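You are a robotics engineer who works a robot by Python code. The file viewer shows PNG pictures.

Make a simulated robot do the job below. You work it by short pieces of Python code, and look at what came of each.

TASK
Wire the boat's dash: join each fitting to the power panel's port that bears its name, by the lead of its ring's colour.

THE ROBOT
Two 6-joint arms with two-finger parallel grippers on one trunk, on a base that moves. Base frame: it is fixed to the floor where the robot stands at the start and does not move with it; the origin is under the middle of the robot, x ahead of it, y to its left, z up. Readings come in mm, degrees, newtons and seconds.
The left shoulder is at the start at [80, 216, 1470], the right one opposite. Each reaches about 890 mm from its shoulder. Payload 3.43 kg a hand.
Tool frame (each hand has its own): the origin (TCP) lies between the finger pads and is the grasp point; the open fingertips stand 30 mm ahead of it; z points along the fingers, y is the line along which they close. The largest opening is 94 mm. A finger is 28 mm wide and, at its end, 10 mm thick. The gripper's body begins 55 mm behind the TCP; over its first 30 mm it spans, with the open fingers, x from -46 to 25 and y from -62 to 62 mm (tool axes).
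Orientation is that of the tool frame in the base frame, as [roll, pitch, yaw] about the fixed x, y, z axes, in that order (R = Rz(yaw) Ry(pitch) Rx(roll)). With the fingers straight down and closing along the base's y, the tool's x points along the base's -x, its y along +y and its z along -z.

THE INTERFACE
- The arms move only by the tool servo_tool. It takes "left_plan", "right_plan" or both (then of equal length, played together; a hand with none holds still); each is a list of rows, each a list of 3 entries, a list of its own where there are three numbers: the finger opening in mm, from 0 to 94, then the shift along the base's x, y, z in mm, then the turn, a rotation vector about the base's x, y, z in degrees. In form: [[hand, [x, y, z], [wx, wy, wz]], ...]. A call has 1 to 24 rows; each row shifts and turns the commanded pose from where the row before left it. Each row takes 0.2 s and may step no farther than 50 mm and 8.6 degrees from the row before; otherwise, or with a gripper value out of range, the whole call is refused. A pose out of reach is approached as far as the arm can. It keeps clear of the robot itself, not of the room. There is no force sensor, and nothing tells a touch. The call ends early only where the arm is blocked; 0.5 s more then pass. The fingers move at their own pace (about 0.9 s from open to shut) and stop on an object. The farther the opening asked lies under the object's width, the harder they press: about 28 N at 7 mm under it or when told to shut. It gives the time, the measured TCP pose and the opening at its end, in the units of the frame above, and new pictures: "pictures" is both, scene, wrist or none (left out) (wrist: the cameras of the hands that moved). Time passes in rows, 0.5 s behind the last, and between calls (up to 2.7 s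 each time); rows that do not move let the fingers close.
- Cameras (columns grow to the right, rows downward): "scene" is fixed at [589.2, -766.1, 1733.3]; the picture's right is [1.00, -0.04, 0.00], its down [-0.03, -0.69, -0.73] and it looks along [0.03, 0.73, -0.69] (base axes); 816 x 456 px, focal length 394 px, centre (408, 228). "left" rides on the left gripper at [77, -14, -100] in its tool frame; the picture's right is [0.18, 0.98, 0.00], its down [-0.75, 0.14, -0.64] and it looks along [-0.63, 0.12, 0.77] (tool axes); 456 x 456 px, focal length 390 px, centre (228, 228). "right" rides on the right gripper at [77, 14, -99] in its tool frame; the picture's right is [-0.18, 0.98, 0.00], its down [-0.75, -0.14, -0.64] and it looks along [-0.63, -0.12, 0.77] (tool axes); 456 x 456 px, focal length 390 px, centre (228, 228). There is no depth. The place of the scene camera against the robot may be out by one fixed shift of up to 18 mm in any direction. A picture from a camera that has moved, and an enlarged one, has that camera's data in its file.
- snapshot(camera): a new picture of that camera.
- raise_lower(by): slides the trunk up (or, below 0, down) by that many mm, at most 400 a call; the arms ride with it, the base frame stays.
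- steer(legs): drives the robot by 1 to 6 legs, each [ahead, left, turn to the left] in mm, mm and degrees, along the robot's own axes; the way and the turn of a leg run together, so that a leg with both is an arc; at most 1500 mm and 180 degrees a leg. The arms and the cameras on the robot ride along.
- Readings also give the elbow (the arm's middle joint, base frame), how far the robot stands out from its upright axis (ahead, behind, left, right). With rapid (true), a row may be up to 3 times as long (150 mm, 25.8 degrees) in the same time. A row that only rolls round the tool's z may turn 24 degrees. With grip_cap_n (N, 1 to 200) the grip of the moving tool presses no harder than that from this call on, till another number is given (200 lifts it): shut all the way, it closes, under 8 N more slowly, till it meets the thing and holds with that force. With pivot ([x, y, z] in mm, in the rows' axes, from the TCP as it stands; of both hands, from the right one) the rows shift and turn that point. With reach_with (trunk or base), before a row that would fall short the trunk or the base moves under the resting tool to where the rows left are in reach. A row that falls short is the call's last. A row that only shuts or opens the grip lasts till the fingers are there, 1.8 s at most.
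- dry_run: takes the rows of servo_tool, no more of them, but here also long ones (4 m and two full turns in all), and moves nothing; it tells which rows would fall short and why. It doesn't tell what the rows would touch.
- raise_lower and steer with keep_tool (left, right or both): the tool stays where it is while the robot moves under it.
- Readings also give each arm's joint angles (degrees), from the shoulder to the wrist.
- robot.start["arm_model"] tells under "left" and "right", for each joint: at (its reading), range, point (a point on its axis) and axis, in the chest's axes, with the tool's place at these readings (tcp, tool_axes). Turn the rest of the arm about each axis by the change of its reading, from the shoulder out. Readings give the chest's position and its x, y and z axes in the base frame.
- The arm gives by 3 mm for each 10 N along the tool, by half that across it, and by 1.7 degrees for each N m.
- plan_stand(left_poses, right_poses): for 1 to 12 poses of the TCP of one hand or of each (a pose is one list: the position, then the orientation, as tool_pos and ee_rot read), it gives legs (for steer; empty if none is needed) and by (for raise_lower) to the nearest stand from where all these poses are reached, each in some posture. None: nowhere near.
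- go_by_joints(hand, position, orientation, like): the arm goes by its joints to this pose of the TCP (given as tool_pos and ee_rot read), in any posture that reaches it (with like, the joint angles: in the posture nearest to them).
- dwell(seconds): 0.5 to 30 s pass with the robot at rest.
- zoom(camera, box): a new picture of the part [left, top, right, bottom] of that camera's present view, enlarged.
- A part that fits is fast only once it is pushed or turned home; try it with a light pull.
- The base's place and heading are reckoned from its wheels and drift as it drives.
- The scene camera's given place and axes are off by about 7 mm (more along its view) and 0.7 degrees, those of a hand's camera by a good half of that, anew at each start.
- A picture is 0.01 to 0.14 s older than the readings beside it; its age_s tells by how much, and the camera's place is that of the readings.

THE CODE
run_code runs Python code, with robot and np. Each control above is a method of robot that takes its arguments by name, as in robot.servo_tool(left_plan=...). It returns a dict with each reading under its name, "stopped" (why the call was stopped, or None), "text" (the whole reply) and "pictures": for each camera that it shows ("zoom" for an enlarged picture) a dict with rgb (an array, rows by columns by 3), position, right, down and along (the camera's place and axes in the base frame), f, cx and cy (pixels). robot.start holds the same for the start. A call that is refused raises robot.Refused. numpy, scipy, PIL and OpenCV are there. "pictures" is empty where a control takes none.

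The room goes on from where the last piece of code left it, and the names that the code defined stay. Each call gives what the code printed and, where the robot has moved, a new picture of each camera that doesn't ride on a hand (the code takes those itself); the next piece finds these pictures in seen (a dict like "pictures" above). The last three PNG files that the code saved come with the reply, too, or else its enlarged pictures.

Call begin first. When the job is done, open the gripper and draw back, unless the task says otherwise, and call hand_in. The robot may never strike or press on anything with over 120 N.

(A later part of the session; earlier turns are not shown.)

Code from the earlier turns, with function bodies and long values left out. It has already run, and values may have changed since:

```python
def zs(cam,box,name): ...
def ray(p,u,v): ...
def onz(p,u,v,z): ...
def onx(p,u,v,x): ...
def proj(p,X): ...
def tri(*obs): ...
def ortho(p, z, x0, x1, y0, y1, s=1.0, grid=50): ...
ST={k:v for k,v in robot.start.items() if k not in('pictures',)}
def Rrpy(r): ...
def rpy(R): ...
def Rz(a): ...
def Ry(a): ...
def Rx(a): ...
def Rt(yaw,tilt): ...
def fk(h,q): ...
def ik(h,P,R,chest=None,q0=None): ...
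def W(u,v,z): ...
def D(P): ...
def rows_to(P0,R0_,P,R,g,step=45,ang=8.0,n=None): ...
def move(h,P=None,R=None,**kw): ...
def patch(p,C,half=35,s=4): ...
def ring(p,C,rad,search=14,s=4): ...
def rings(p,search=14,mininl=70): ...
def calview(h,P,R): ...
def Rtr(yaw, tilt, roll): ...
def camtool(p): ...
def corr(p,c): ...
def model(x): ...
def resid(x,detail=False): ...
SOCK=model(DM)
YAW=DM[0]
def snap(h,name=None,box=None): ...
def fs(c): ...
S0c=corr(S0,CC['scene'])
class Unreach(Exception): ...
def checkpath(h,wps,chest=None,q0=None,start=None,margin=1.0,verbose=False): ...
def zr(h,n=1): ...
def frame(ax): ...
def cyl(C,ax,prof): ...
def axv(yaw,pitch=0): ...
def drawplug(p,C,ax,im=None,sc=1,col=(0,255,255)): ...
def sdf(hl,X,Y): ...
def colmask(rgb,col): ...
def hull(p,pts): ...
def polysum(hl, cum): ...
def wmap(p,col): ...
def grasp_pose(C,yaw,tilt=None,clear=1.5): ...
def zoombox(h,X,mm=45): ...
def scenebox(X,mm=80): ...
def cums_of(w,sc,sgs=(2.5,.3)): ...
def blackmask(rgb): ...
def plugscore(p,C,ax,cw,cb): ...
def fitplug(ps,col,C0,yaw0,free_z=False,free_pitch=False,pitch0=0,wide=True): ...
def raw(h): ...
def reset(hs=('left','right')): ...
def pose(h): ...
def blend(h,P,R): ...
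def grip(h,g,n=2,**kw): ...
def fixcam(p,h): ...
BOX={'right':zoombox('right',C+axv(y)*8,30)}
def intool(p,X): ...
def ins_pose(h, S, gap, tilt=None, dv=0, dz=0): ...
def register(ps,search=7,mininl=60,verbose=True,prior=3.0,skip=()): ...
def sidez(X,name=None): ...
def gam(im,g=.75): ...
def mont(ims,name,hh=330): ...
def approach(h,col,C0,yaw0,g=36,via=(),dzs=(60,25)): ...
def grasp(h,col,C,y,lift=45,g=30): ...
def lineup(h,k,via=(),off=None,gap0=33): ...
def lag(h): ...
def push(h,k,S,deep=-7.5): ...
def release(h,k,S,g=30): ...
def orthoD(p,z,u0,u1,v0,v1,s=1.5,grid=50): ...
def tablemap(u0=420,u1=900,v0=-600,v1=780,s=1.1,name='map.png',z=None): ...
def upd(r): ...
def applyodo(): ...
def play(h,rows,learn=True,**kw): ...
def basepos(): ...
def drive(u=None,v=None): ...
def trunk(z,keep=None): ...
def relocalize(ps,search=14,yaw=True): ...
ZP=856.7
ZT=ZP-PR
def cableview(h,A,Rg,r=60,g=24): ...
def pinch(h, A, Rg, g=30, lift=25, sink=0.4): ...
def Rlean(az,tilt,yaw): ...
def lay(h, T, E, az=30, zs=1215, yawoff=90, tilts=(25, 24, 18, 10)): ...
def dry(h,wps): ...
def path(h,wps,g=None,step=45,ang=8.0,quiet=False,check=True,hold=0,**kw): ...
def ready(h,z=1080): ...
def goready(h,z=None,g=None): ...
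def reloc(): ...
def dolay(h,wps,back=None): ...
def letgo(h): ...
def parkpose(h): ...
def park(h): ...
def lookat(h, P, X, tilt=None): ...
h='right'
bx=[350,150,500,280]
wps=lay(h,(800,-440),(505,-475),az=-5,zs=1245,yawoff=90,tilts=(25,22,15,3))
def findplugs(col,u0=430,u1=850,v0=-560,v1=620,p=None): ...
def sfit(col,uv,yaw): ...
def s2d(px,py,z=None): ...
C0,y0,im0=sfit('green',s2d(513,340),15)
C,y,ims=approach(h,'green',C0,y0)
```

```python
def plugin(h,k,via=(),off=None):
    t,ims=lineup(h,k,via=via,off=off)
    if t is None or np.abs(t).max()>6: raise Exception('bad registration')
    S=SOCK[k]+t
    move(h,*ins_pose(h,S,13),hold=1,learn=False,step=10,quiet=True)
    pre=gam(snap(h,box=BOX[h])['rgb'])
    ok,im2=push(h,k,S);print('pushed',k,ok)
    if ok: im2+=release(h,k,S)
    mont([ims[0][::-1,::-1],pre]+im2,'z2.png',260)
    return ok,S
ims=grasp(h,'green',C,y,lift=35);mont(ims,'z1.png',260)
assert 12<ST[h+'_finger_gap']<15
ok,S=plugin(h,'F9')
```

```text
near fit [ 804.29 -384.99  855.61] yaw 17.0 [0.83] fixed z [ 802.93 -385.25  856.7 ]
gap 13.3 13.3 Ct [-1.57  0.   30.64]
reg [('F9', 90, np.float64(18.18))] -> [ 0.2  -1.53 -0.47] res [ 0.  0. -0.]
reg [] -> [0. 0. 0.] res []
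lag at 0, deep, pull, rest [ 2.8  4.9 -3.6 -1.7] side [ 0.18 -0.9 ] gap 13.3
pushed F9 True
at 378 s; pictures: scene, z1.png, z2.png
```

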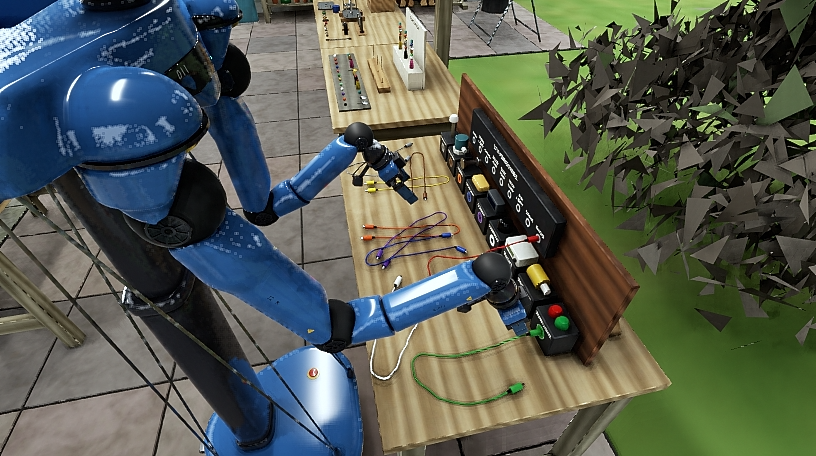

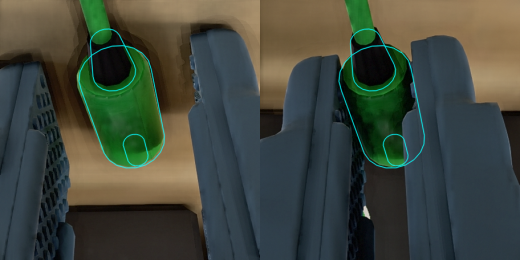

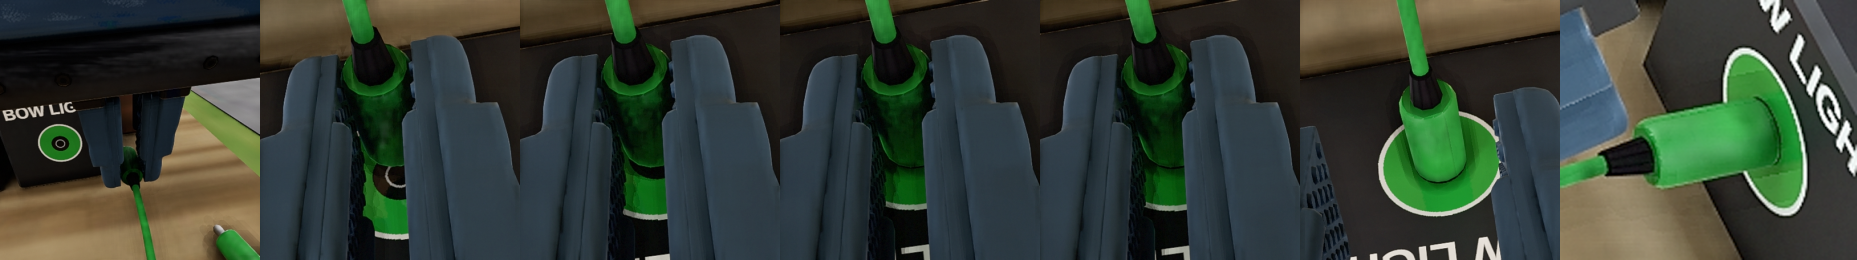

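```python
move(h,W(760,-420,1020),Rt(YAW,30),quiet=True)
trunk(1490)
goready('right',1090,60);goready('left',1090,60)
drive(150,110);reloc()
park('right')
tablemap(v0=-250,v1=420,s=1.5)
```

```text
trunk 1490.0
base at [ 150.29  103.   1489.3 ]
reloc ['F1', 'F2', 'F3', 'P3', 'F5', 'P5', 'F6', 'F7', 'P7', 'F8', 'P8'] [-1.11 -5.57 -0.2 ] yaw -0.19 rms 1.14
at 389 s; pictures: scene, map.png
```

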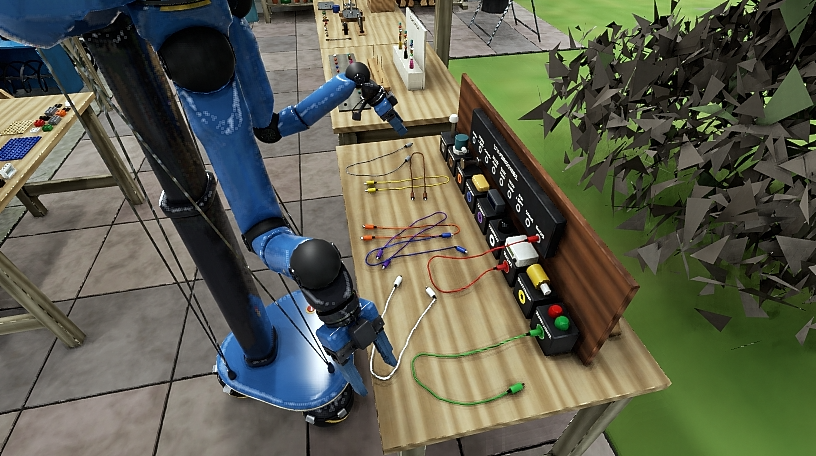

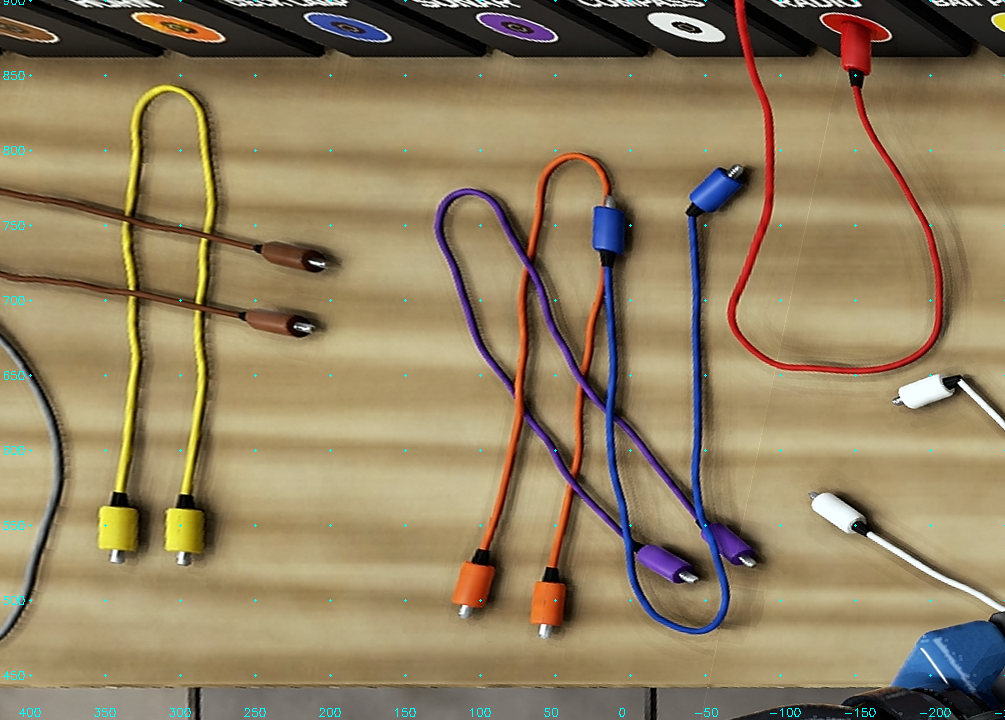

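```python
h='right'
c=basepos()
path(h,[(W(c[0]+470,c[1]-470,c[2]-380),Rt(YAW-30,30)),ready(h,1090)],quiet=True)
A=W(481,-47,ZT+2);Rl=Rt(YAW-90,0)
wp=[(W(560,-60,1000),Rlean(0,15,-50)),(A+[0,0,28+50],Rl)]
print(dry(h,wp+[(A+[0,0,28],Rl)])['text'])
path(h,wp,g=26,hold=1,quiet=True)
mont(cableview(h,A,Rl,g=26),'z1.png',360)
```

```text
every row is in reach
at 396 s; pictures: scene, z1.png
```

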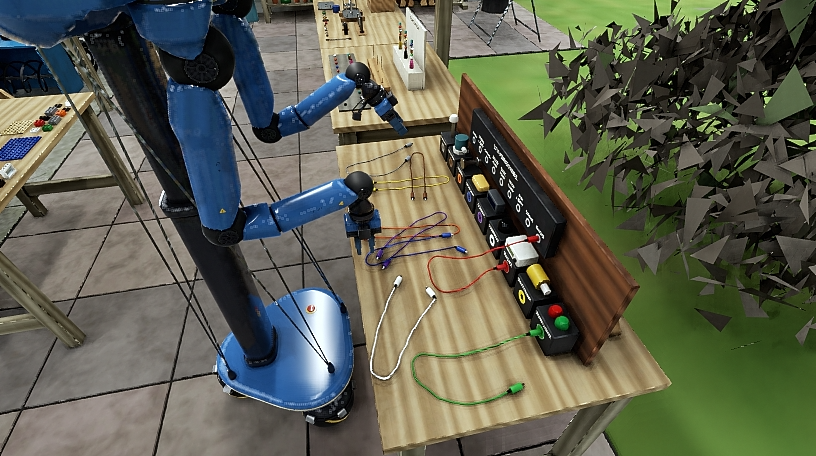

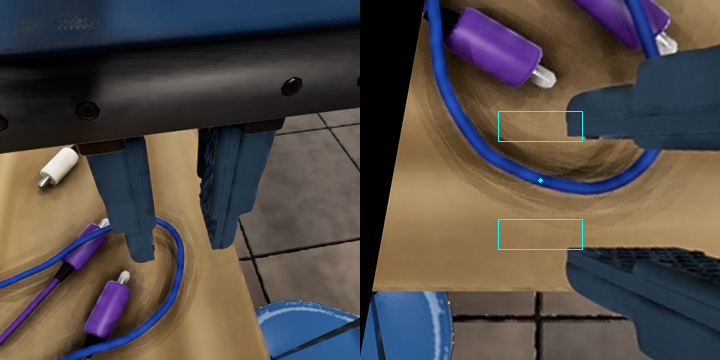

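```python
A=W(480,-52,ZT+2)
ims=pinch(h,A,Rl,g=26)
assert 1.5<ST[h+'_finger_gap']<6
path(h,[(W(560,-50,1020),Rlean(5,15,-90)),(W(680,-40,1150),Rlean(5,30,-80)),(W(730,-40,1260),Rlean(5,40,-70))],step=25,ang=5,quiet=True)
path(h,[(W(700,-60,1340),Rlean(0,55,-50)),(W(640,-420,1340),Rlean(-35,55,-70))],step=25,ang=5)
upd(robot.dwell(seconds=1))
mont(ims,'z1.png',260)
tablemap(v0=-250,v1=420,s=1.2)
```

```text
right at [479.29 -52.61 879.8 ] err [-0.71 -0.61  1.  ] ang 0.18 gap 25.3 q [-13. -16.   0. 104.  -0. -88. 102.]
gap 3.4
gap 3.4
right at [ 640.12 -419.91 1340.1 ] err [0.12 0.09 0.1 ] ang 0.40 gap 3.1 q [  38.   25.    0.  132.    2. -102.   34.]
at 412 s; pictures: scene, z1.png, map.png
```

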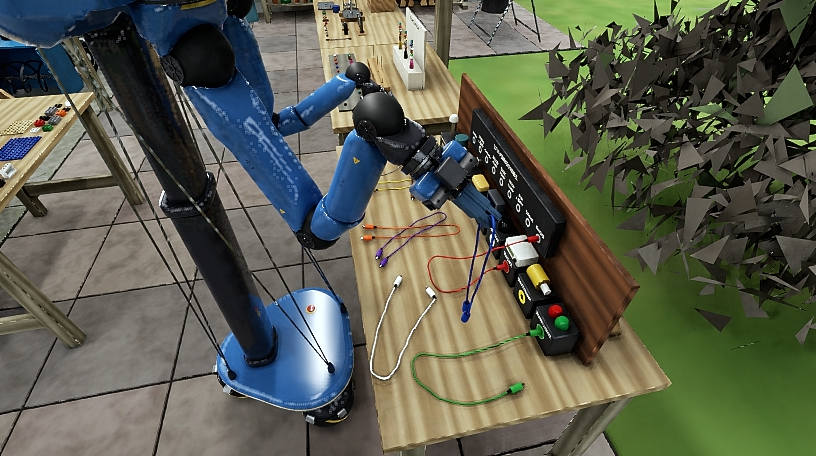

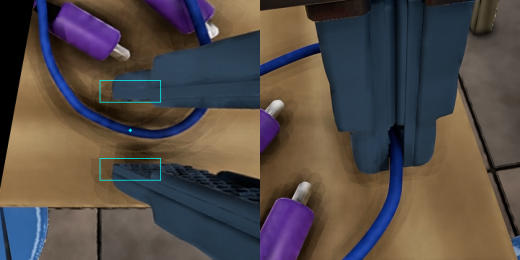

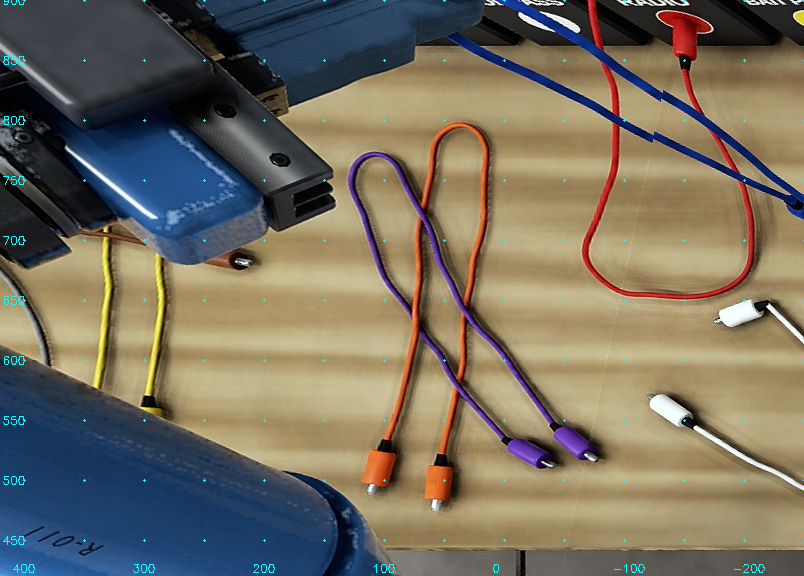

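```python
h='left'
trunk(1410)
A=W(769,108,ZT+2);Rl=Rt(YAW-78,0)
path(h,[(W(740,140,985),Rlean(-20,15,-50)),(A+[0,0,28+50],Rl)],g=28,hold=1,quiet=True)
mont(cableview(h,A,Rl,g=28),'z1.png',360)
```

```text
trunk 1410.2999999999997
at 419 s; pictures: scene, z1.png
```

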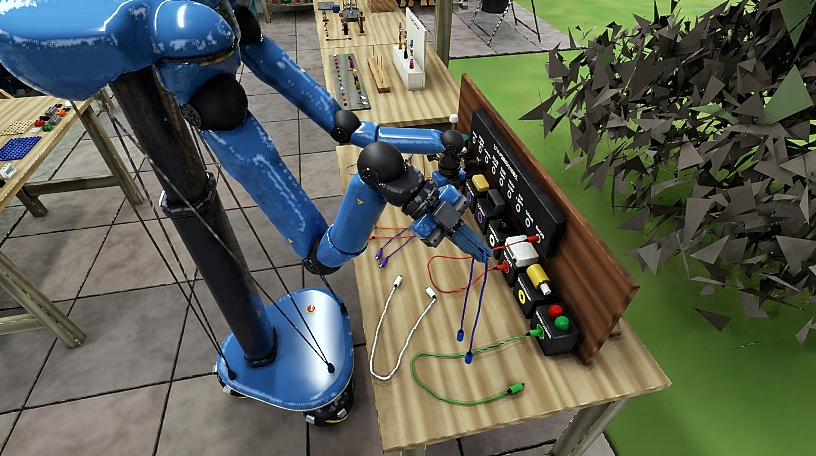

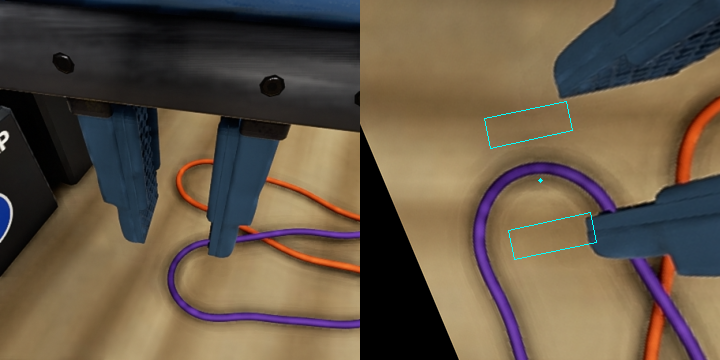

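```python
A=W(769.5,107,ZT+2)
ims=pinch(h,A,Rl,g=28)
assert 1.5<ST[h+'_finger_gap']<6
path(h,[(W(800,150,970),Rlean(-15,10,-78)),(W(800,170,1060),Rlean(-15,20,-78)),(W(800,170,1140),Rlean(-15,30,-78))],step=15,quiet=True)
trunk(1495)
upd(robot.dwell(seconds=1))
mont(ims+[snap('scene',box=bx)['rgb'][:,130:690]],'z1.png',360)
print(D(pose(h)[0]))
```

```text
left at [769.47 106.26 879.7 ] err [-0.03 -0.74  0.9 ] ang 0.20 gap 28.0 q [-22.  42.   0.  39.  -0. -82. -56.]
gap 3.2
gap 3.2
trunk 1492.9
[ 800.65  168.7  1223.6 ]
at 432 s; pictures: scene, z1.png
```

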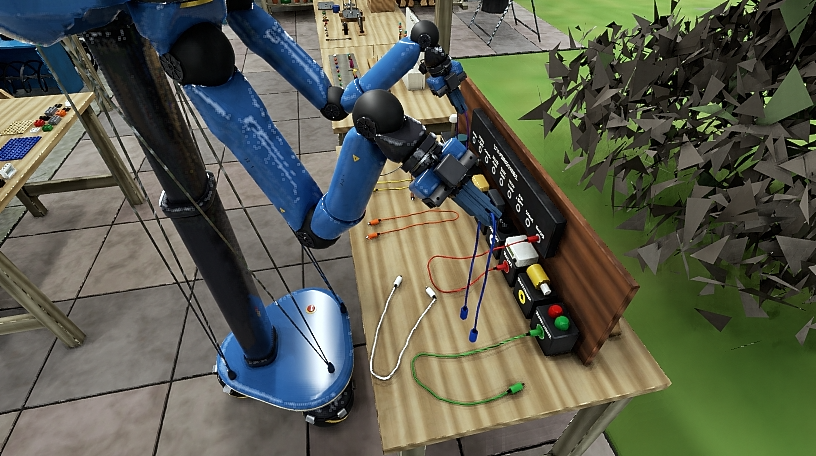

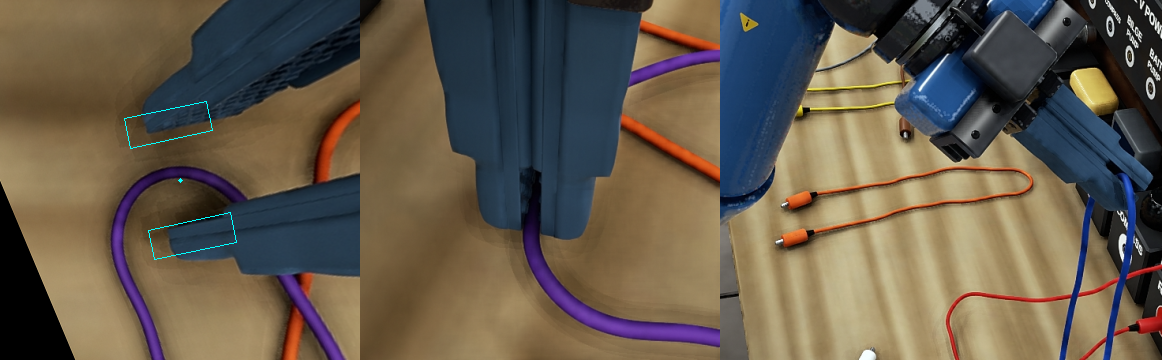

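```python
wps=lay(h,(795,-5),(495,-25),az=-30,zs=1230,yawoff=90,tilts=(28,24,15,3))
pre=[(W(770,100,1240),Rlean(-25,34,0))]
print(checkpath(h,pre+wps),dry(h,pre+wps)['text'])
path(h,pre,step=25,ang=6,quiet=True)
dolay(h,wps)
letgo(h)
move(h,W(620,200,1030),Rlean(-15,20,0),g=94,quiet=True)
p=snap('left');mont([p['rgb'][::-1,::-1]],'z1.png',456)
tablemap(v0=-250,v1=420,s=1.2)
```

```text
(True, 'ok', array([-53.5 ,  11.46,   0.  ,  76.64,  -1.2 , -85.34, 147.47])) every row is in reach
at 457 s; pictures: scene, z1.png, map.png
```

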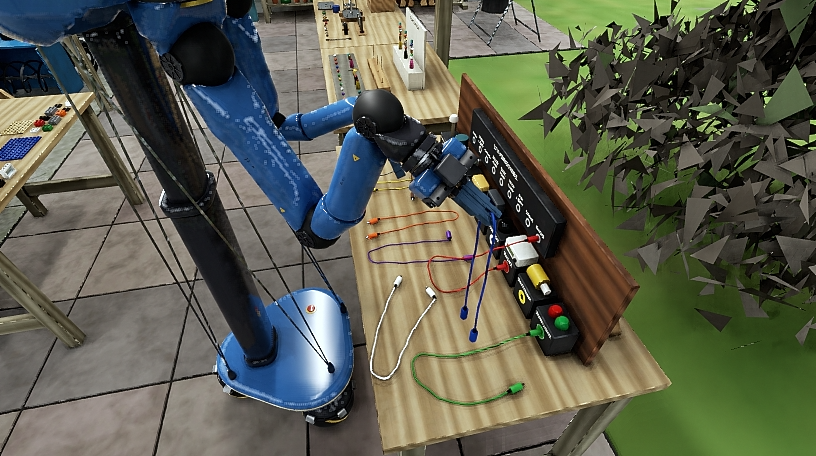

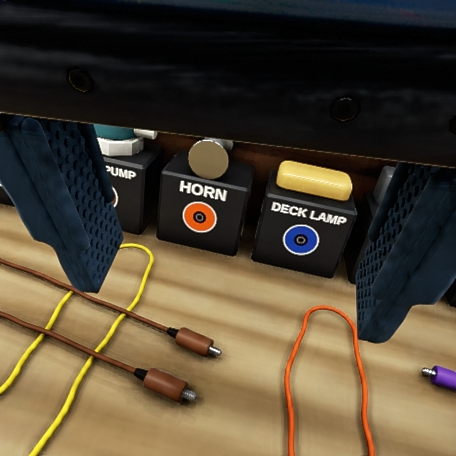

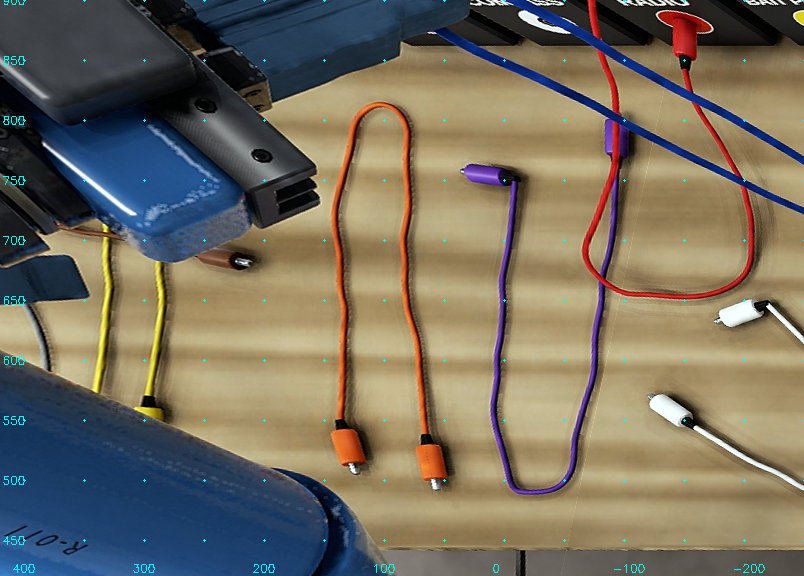

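```python
trunk(1405)
A=W(799,124,ZT+2);Rl=Rt(YAW-25,0)
path(h,[(W(750,140,985),Rlean(-20,15,-20)),(A+[0,0,28+50],Rl)],g=24,hold=1,quiet=True)
mont(cableview(h,A,Rl,g=24),'z1.png',360)
```

```text
trunk 1407.4
at 460 s; pictures: scene, z1.png
```

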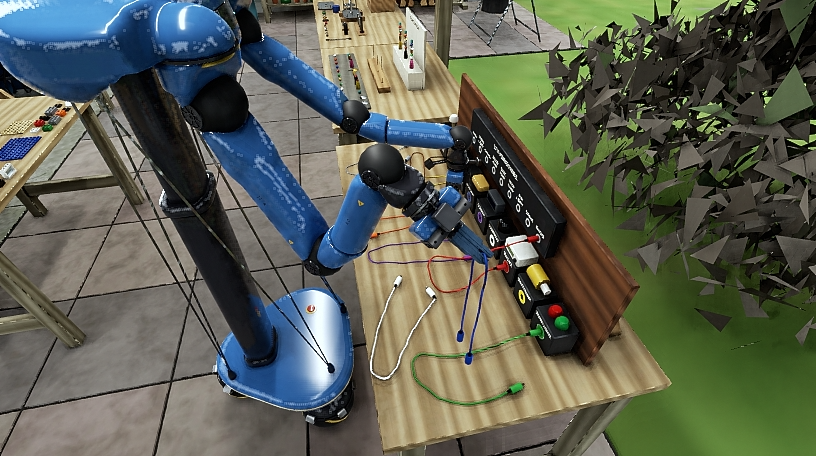

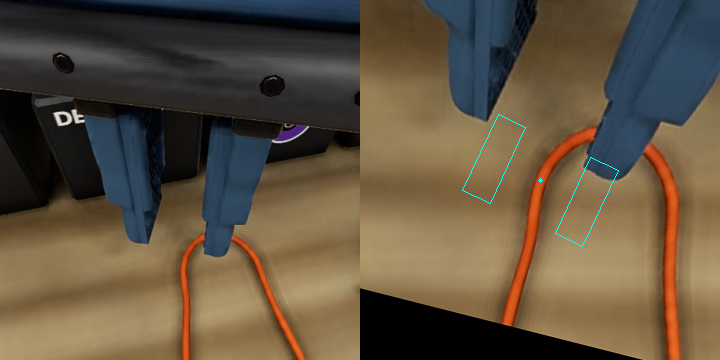

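```python
ims=pinch(h,A,Rl,g=24)
assert 1.5<ST[h+'_finger_gap']<6
path(h,[(W(770,130,980),Rlean(-15,14,-25)),(W(740,140,1100),Rlean(-15,30,-10)),(W(740,150,1160),Rlean(-15,38,10))],step=20,quiet=True)
trunk(1495)
wps=lay(h,(795,195),(495,205),az=-12,zs=1240,yawoff=90,tilts=(28,26,15,3))
print(checkpath(h,wps),dry(h,wps)['text'])
path(h,wps[:1],step=25,ang=5,quiet=True);upd(robot.dwell(seconds=3))
dolay(h,wps)
letgo(h)
move(h,W(620,260,1030),Rlean(-5,20,0),g=94,quiet=True)
p=snap('left');mont([p['rgb'][::-1,::-1]]+ims,'z1.png',400)
```

```text
left at [797.99 123.68 880.7 ] err [-1.01 -0.32  1.9 ] ang 0.21 gap 24.0 q [-19.  51.   0.  24.  -0. -74.  -6.]
gap 2.9
gap 2.9
trunk 1493.4
(True, 'ok', array([-24.48, -12.43,   0.  , 102.96,  -0.65, -87.61, 112.66])) every row is in reach
at 493 s; pictures: scene, z1.png
```

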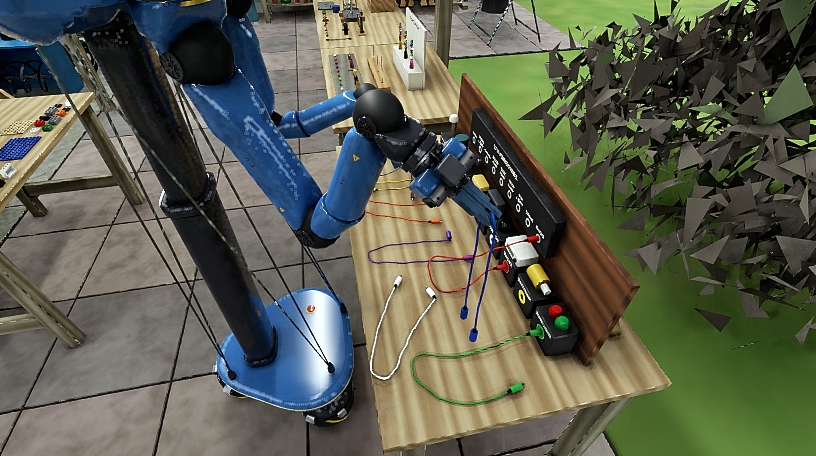

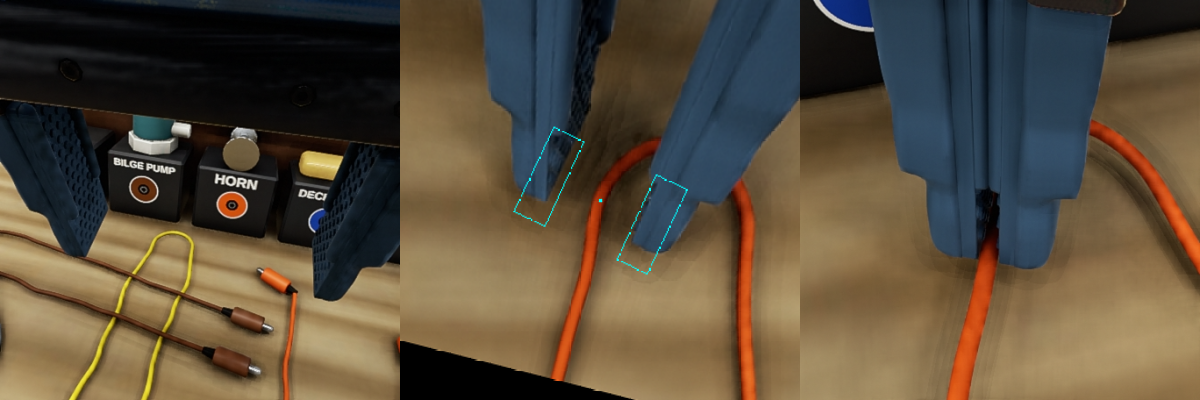

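```python
move('left',W(640,450,1100),Rlean(10,33,10),quiet=True)
h='right'
wps=lay(h,(735,50),(462,62),az=15,zs=1240,yawoff=-90,tilts=(34,28,15,2))
pre=[(W(700,-200,1340),Rlean(-5,55,-80)),(W(705,30,1320),Rlean(12,50,-90))]
print(checkpath(h,pre+wps),dry(h,pre+wps)['text'])
path(h,pre+wps[:1],step=25,ang=5,quiet=True);upd(robot.dwell(seconds=4))
p=snap('scene','z1.png',box=[340,110,560,290])
```

```text
(True, 'ok', array([-36.96, -11.88,   0.  , 102.58,  -0.72, -88.81, 129.38])) every row is in reach
at 504 s; pictures: scene, z1.png
```

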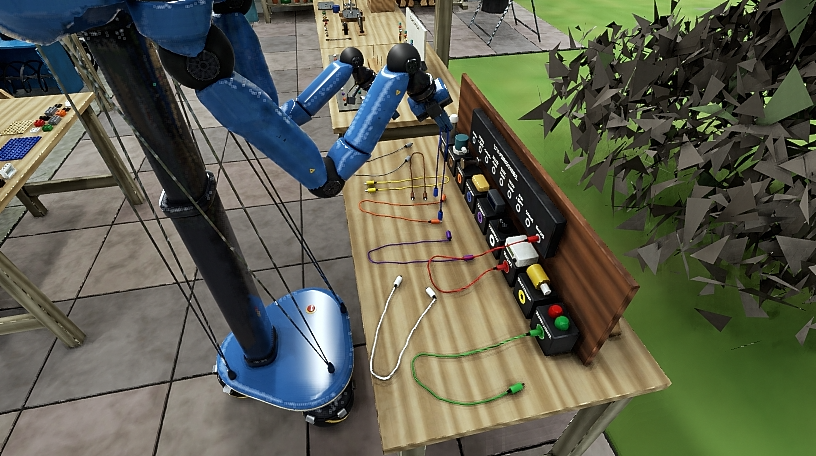

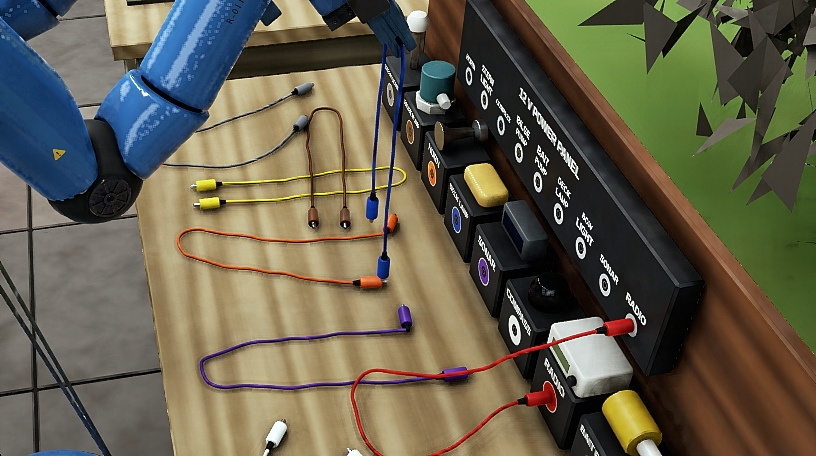

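```python
wps=lay(h,(740,55),(468,62),az=15,zs=1240,yawoff=-90,tilts=(34,28,15,2))
w2=[]
for (P,R),yw,tl in zip(wps,(-28,-28,-45,-70,-88),(34,34,28,15,2)): w2.append((P,Rlean(15,tl,yw)))
path(h,w2[:1],step=25,ang=4,quiet=True);upd(robot.dwell(seconds=4))
dolay(h,w2)
letgo(h)
goready('right',1090,60);goready('left',1090,60);reloc()
park('right')
tablemap(v0=-420,v1=630,s=1.4)
```

```text
reloc ['F1', 'F2', 'F3', 'F5', 'P5', 'F6', 'F7', 'P7', 'F8', 'P8'] [ 1.4   0.59 -0.27] yaw 0.06 rms 0.64
at 530 s; pictures: scene, map.png
```

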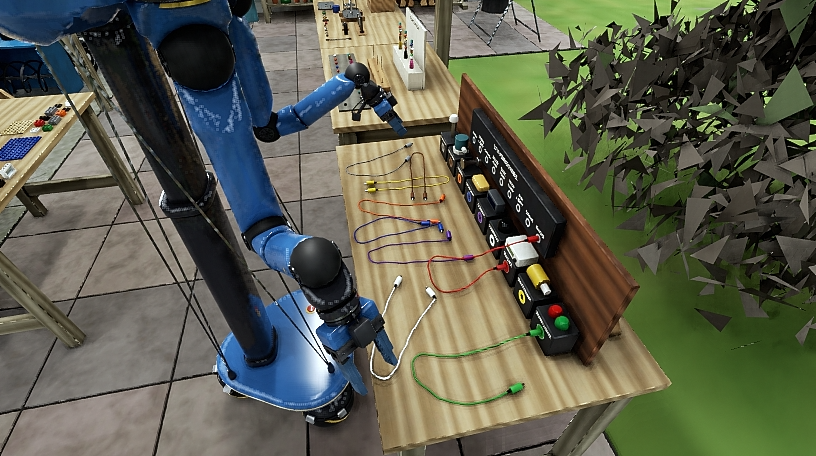

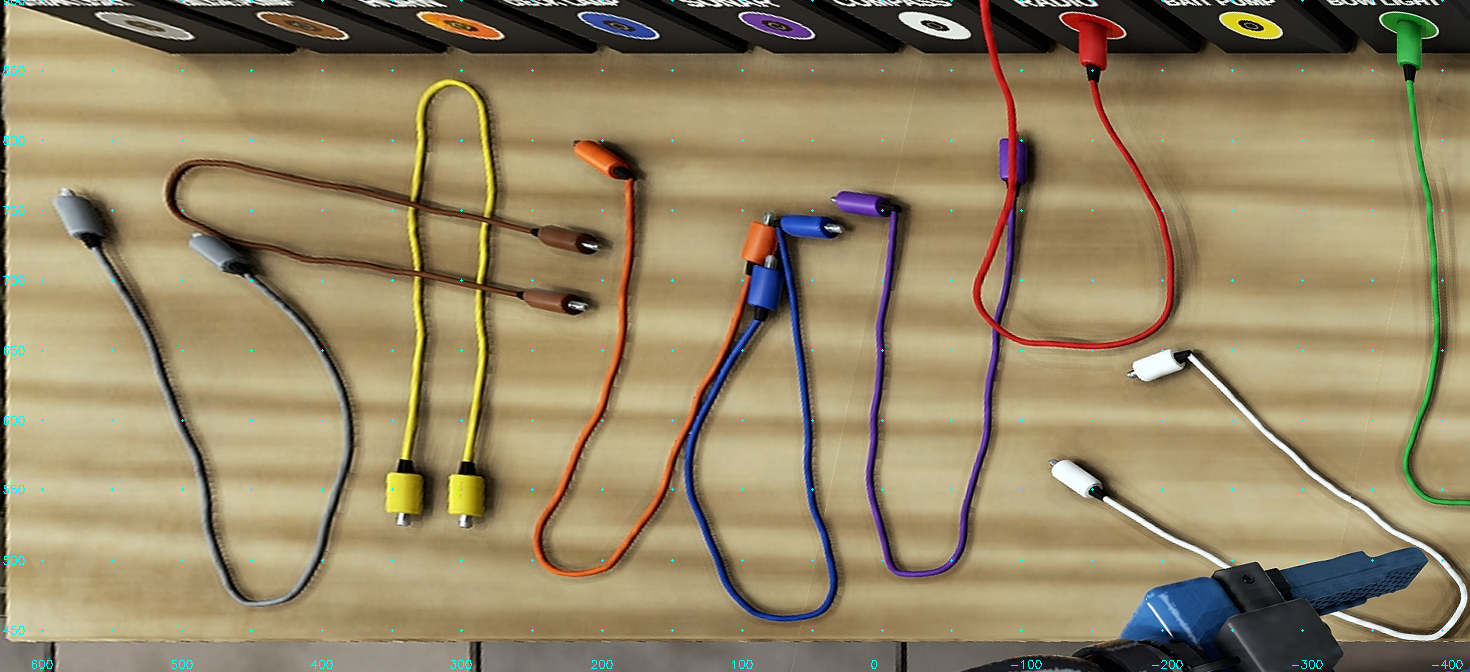

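```python
h='right'
C0,y0,im0=sfit('purple',(755,14),85)
def unpark(h):
    c=basepos();s=1 if h=='left' else -1
    path(h,[(W(c[0]+470,c[1]+s*470,c[2]-380),Rt(YAW+s*30,30)),ready(h,c[2]-400)],quiet=True)
unpark(h)
trunk(1430)
C,y,ims=approach(h,'purple',C0,y0,via=[(W(720,-40,990),Rt(YAW+40,28))])
mont([im0]+ims,'z1.png',260)
```

```text
scene fit [752.53   8.45 856.7 ] yaw 82.1 [0.77]
trunk 1431.5
fit 60 [751.47   7.2  856.7 ] yaw 82.3 [0.85] | free z [751.55   7.51 856.3 ] [0.86]
fit 25 [751.69   6.29 856.7 ] yaw 82.4 [0.81] | free z [751.78   6.66 856.36] [0.82]
at 538 s; pictures: scene, z1.png
```

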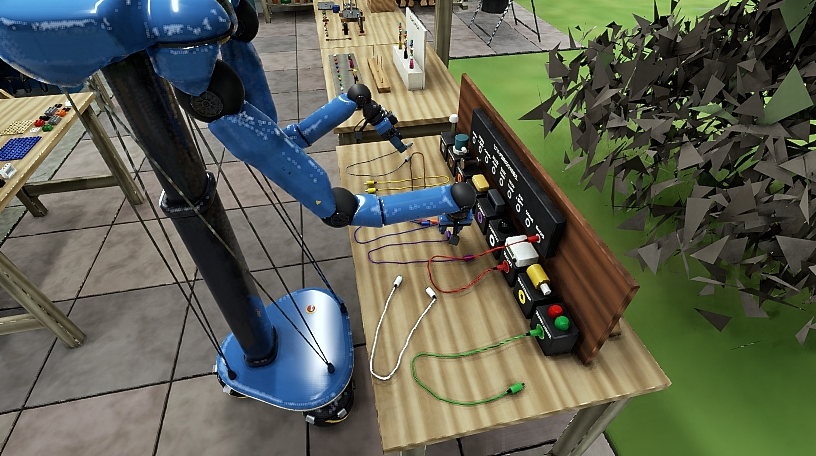

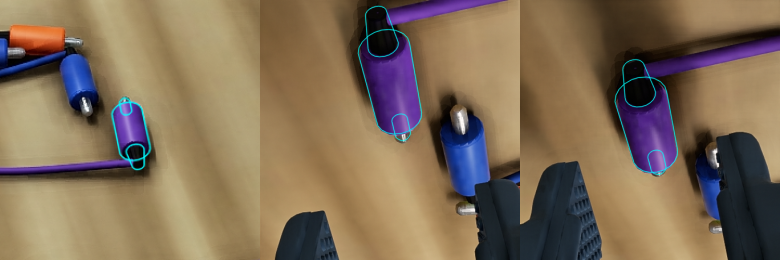

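```python
ims=grasp(h,'purple',C,y,lift=45,g=28);mont(ims,'z1.png',260)
assert 12<ST[h+'_finger_gap']<15
ok,S=plugin(h,'F5')
```

```text
near fit [751.95   5.84 857.38] yaw 82.6 [0.77] fixed z [752.16   6.72 856.7 ]
gap 13.7 13.7 Ct [-1.57  0.   30.64]
reg [('F5', 90, np.float64(18.18))] -> [ 0.18  0.03 -0.82] res [ 0.  0. -0.]
reg [('F6', 90, np.float64(18.31))] -> [-1.03  0.36 -0.5 ] res [-0.   0.   0.1]
lag at 0, deep, pull, rest [ 4.9  6.3 -2.3 -0.3] side [ 0.13 -0.31] gap 13.7
pushed F5 True
at 557 s; pictures: scene, z1.png, z2.png
```

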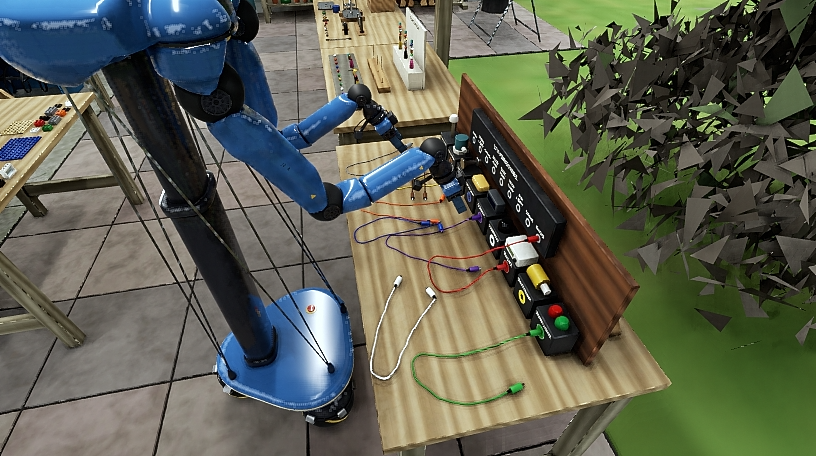

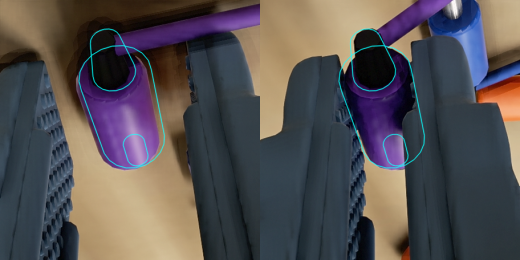

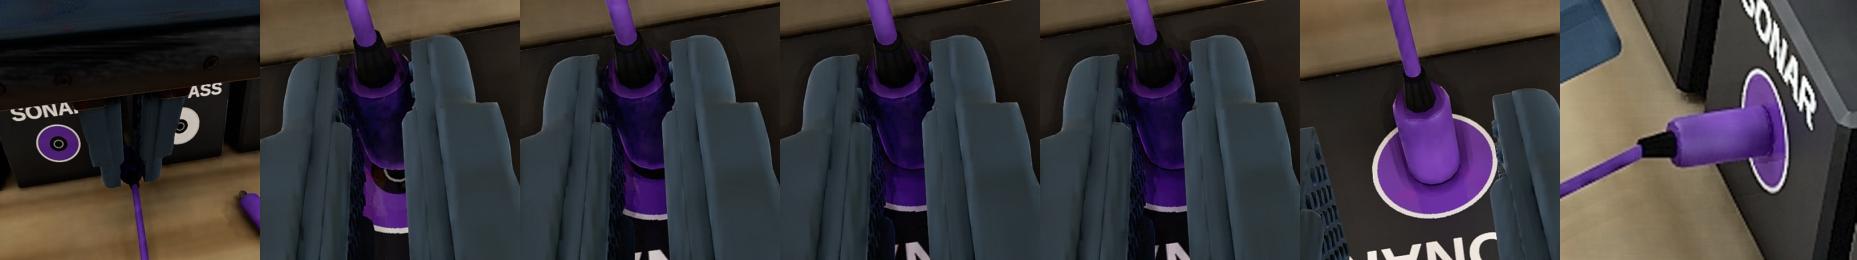

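```python
move(h,W(700,-80,1040),Rt(YAW,25),g=94,quiet=True)
p=snap(h);
park('right')
tablemap(v0=-420,v1=330,s=1.5)
mont([p['rgb'][::-1,::-1],snap('scene',box=scenebox(W(720,70,ZP)))['rgb']],'z1.png',400)
```

```text
at 562 s; pictures: scene, map.png, z1.png
```

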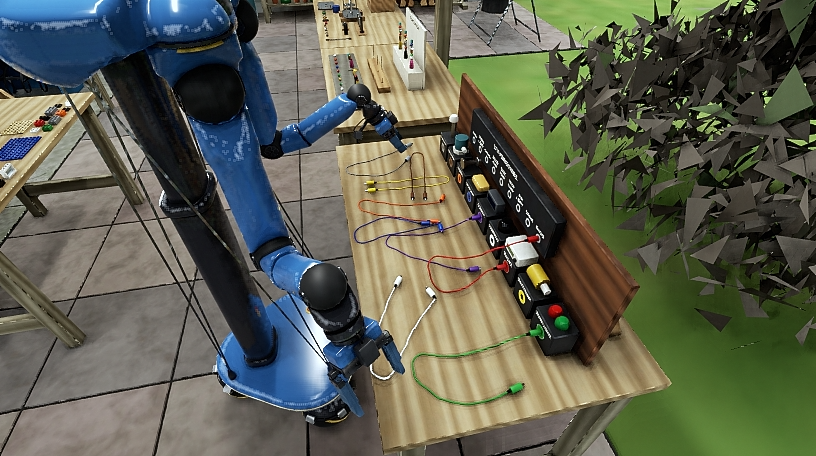

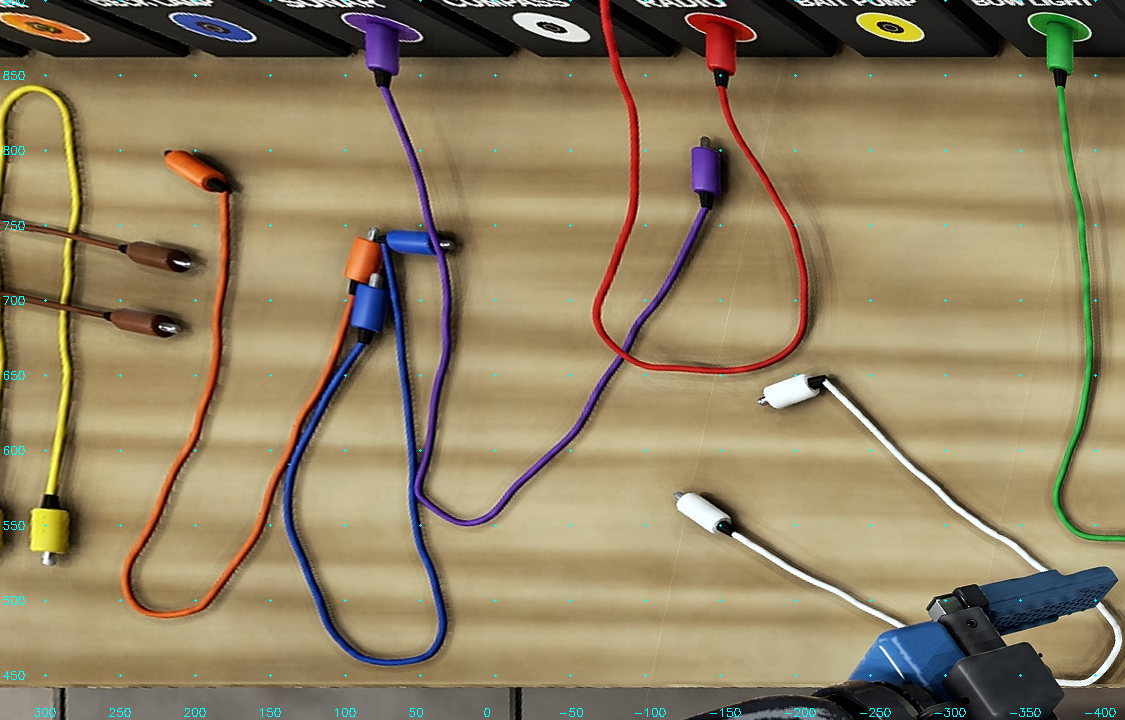

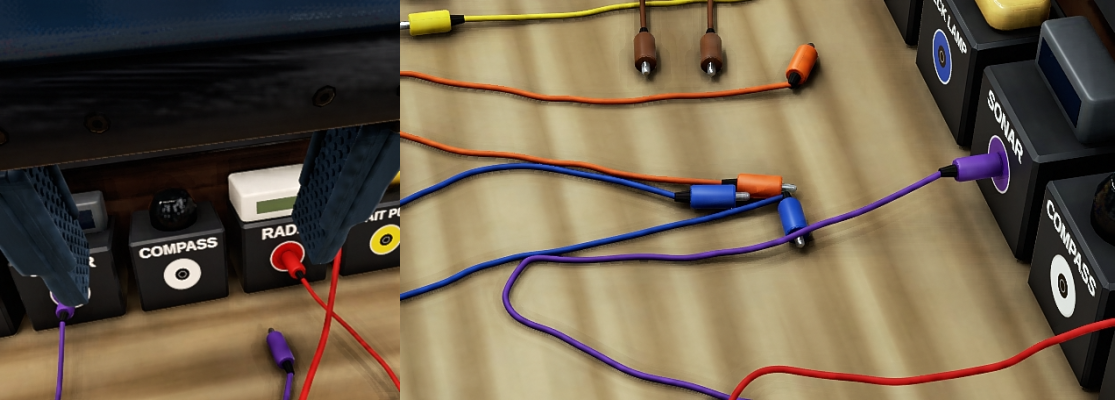

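```python
unpark(h);trunk(1490)
def drag(h,uv,yaw,to,yaw2=None,g=22,via=(),zl=18):
    A=W(uv[0],uv[1],ZT+2);Rl=Rt(YAW+yaw,0)
    path(h,list(via)+[(A+[0,0,28+50],Rl)],g=g,hold=1,quiet=True)
    ims=pinch(h,A,Rl,g=g,lift=zl)
    assert 1.5<ST[h+'_finger_gap']<6
    R2=Rl if yaw2 is None else Rt(YAW+yaw2,0)
    path(h,[(W(a,b,ZT+30+zl),R2) for a,b in to],step=12,ang=5,quiet=True)
    letgo(h)
    return ims
ims=drag(h,(612,-54),-33,[(505,-45)],yaw2=-10,via=[(W(620,-80,1010),Rt(YAW-15,12))])
mont(ims,'z1.png',260)
snap('scene','z2.png',box=[340,190,520,310]);
```

```text
trunk 1488.2999999999997
right at [612.3  -53.63 880.4 ] err [0.3  0.37 1.6 ] ang 0.22 gap 21.9 q [ -8.   5.   0.  83.   0. -88.  41.]
gap 3.0
gap 3.0
at 578 s; pictures: scene, z1.png, z2.png
```

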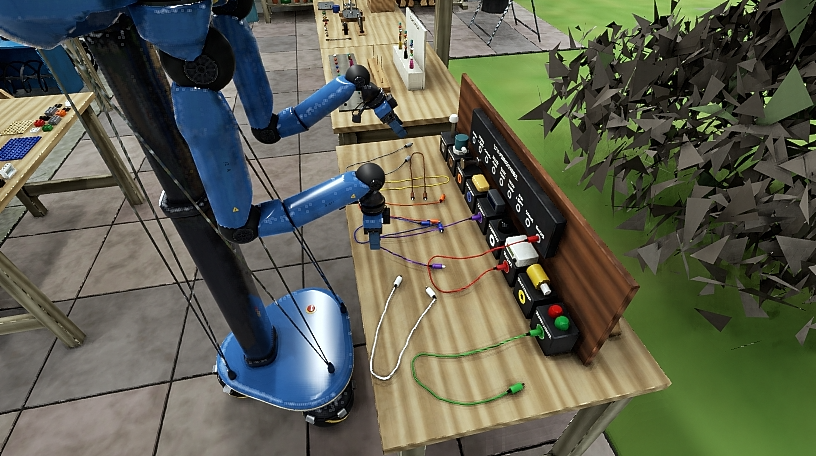

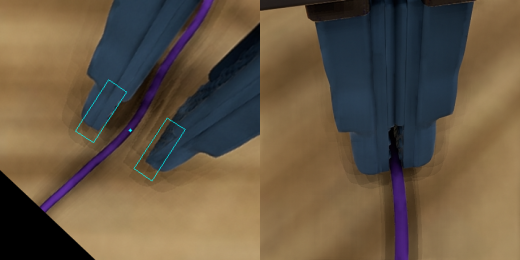

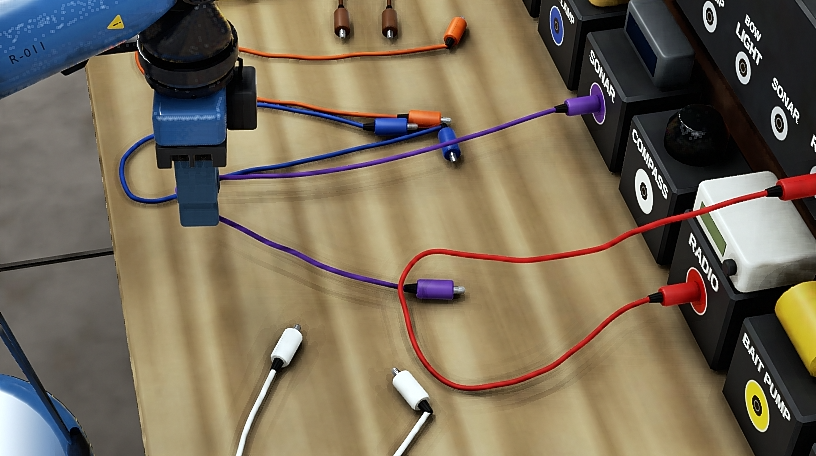

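```python
move(h,W(600,-90,1000),Rt(YAW-15,12),g=94,quiet=True)
p=snap(h);p1=p
park('right')
tablemap(v0=-320,v1=300,s=1.5)
mont([p['rgb']],'z1.png',456)
```

```text
at 586 s; pictures: scene, map.png, z1.png
```

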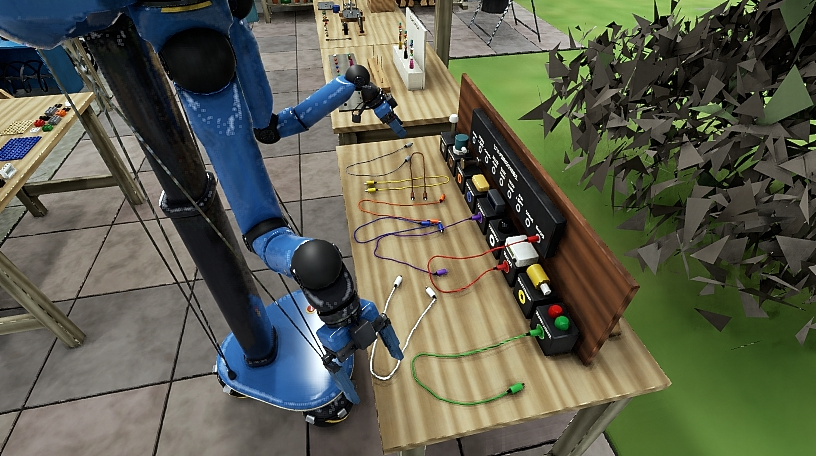

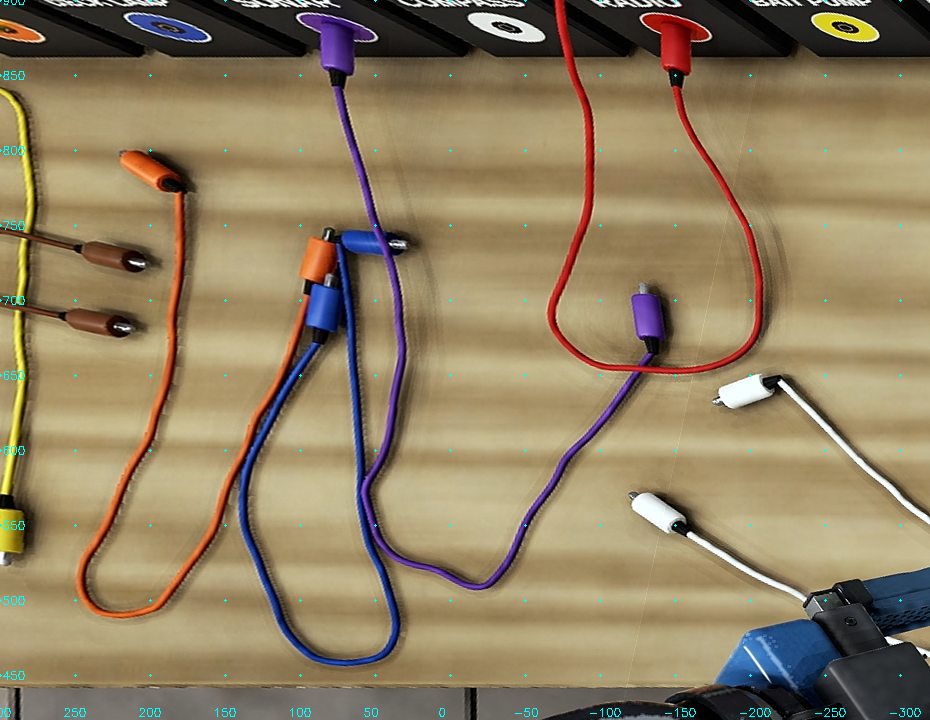

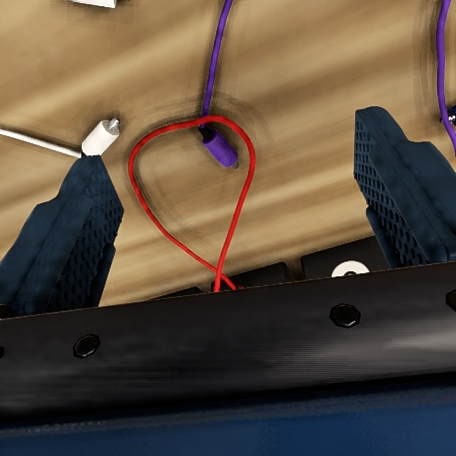

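```python
unpark(h)
ims=drag(h,(592,-76),-33,[(550,-45),(512,-25)],yaw2=-35,via=[(W(620,-80,1010),Rt(YAW-15,12))])
ims+=drag(h,(540,132),15,[(500,115),(468,100)],yaw2=0,via=[(W(540,60,960),Rt(YAW,0))])
goready('right',1090,60)
park('right')
mont(ims,'z1.png',220)
tablemap(v0=-320,v1=300,s=1.5)
```

```text
right at [592.35 -76.92 880.8 ] err [ 0.35 -0.92  2.  ] ang 0.37 gap 22.0 q [ -5.   2.   0.  88.   0. -89.  38.]
gap 2.8
gap 2.8
right at [539.87 131.41 883.  ] err [-0.13 -0.59  4.2 ] ang 0.24 gap 22.1 q [-38.   6.   0.  82.   0. -89.  23.]
gap 0.0
gap 0.0
Traceback (most recent call last):
  File "code84", line 4, in <module>
    ims+=drag(h,(540,132),15,[(500,115),(468,100)],yaw2=0,via=[(W(540,60,960),Rt(YAW,0))])
         ~~~~^^^^^^^^^^^^^^^^^^^^^^^^^^^^^^^^^^^^^^^^^^^^^^^^^^^^^^^^^^^^^^^^^^^^^^^^^^^^^
  File "code82", line 7, in drag
    assert 1.5<ST[h+'_finger_gap']<6
           ^^^^^^^^^^^^^^^^^^^^^^^^^
AssertionError
at 608 s; pictures: scene, 832_zoom.png, 847_zoom.png
```

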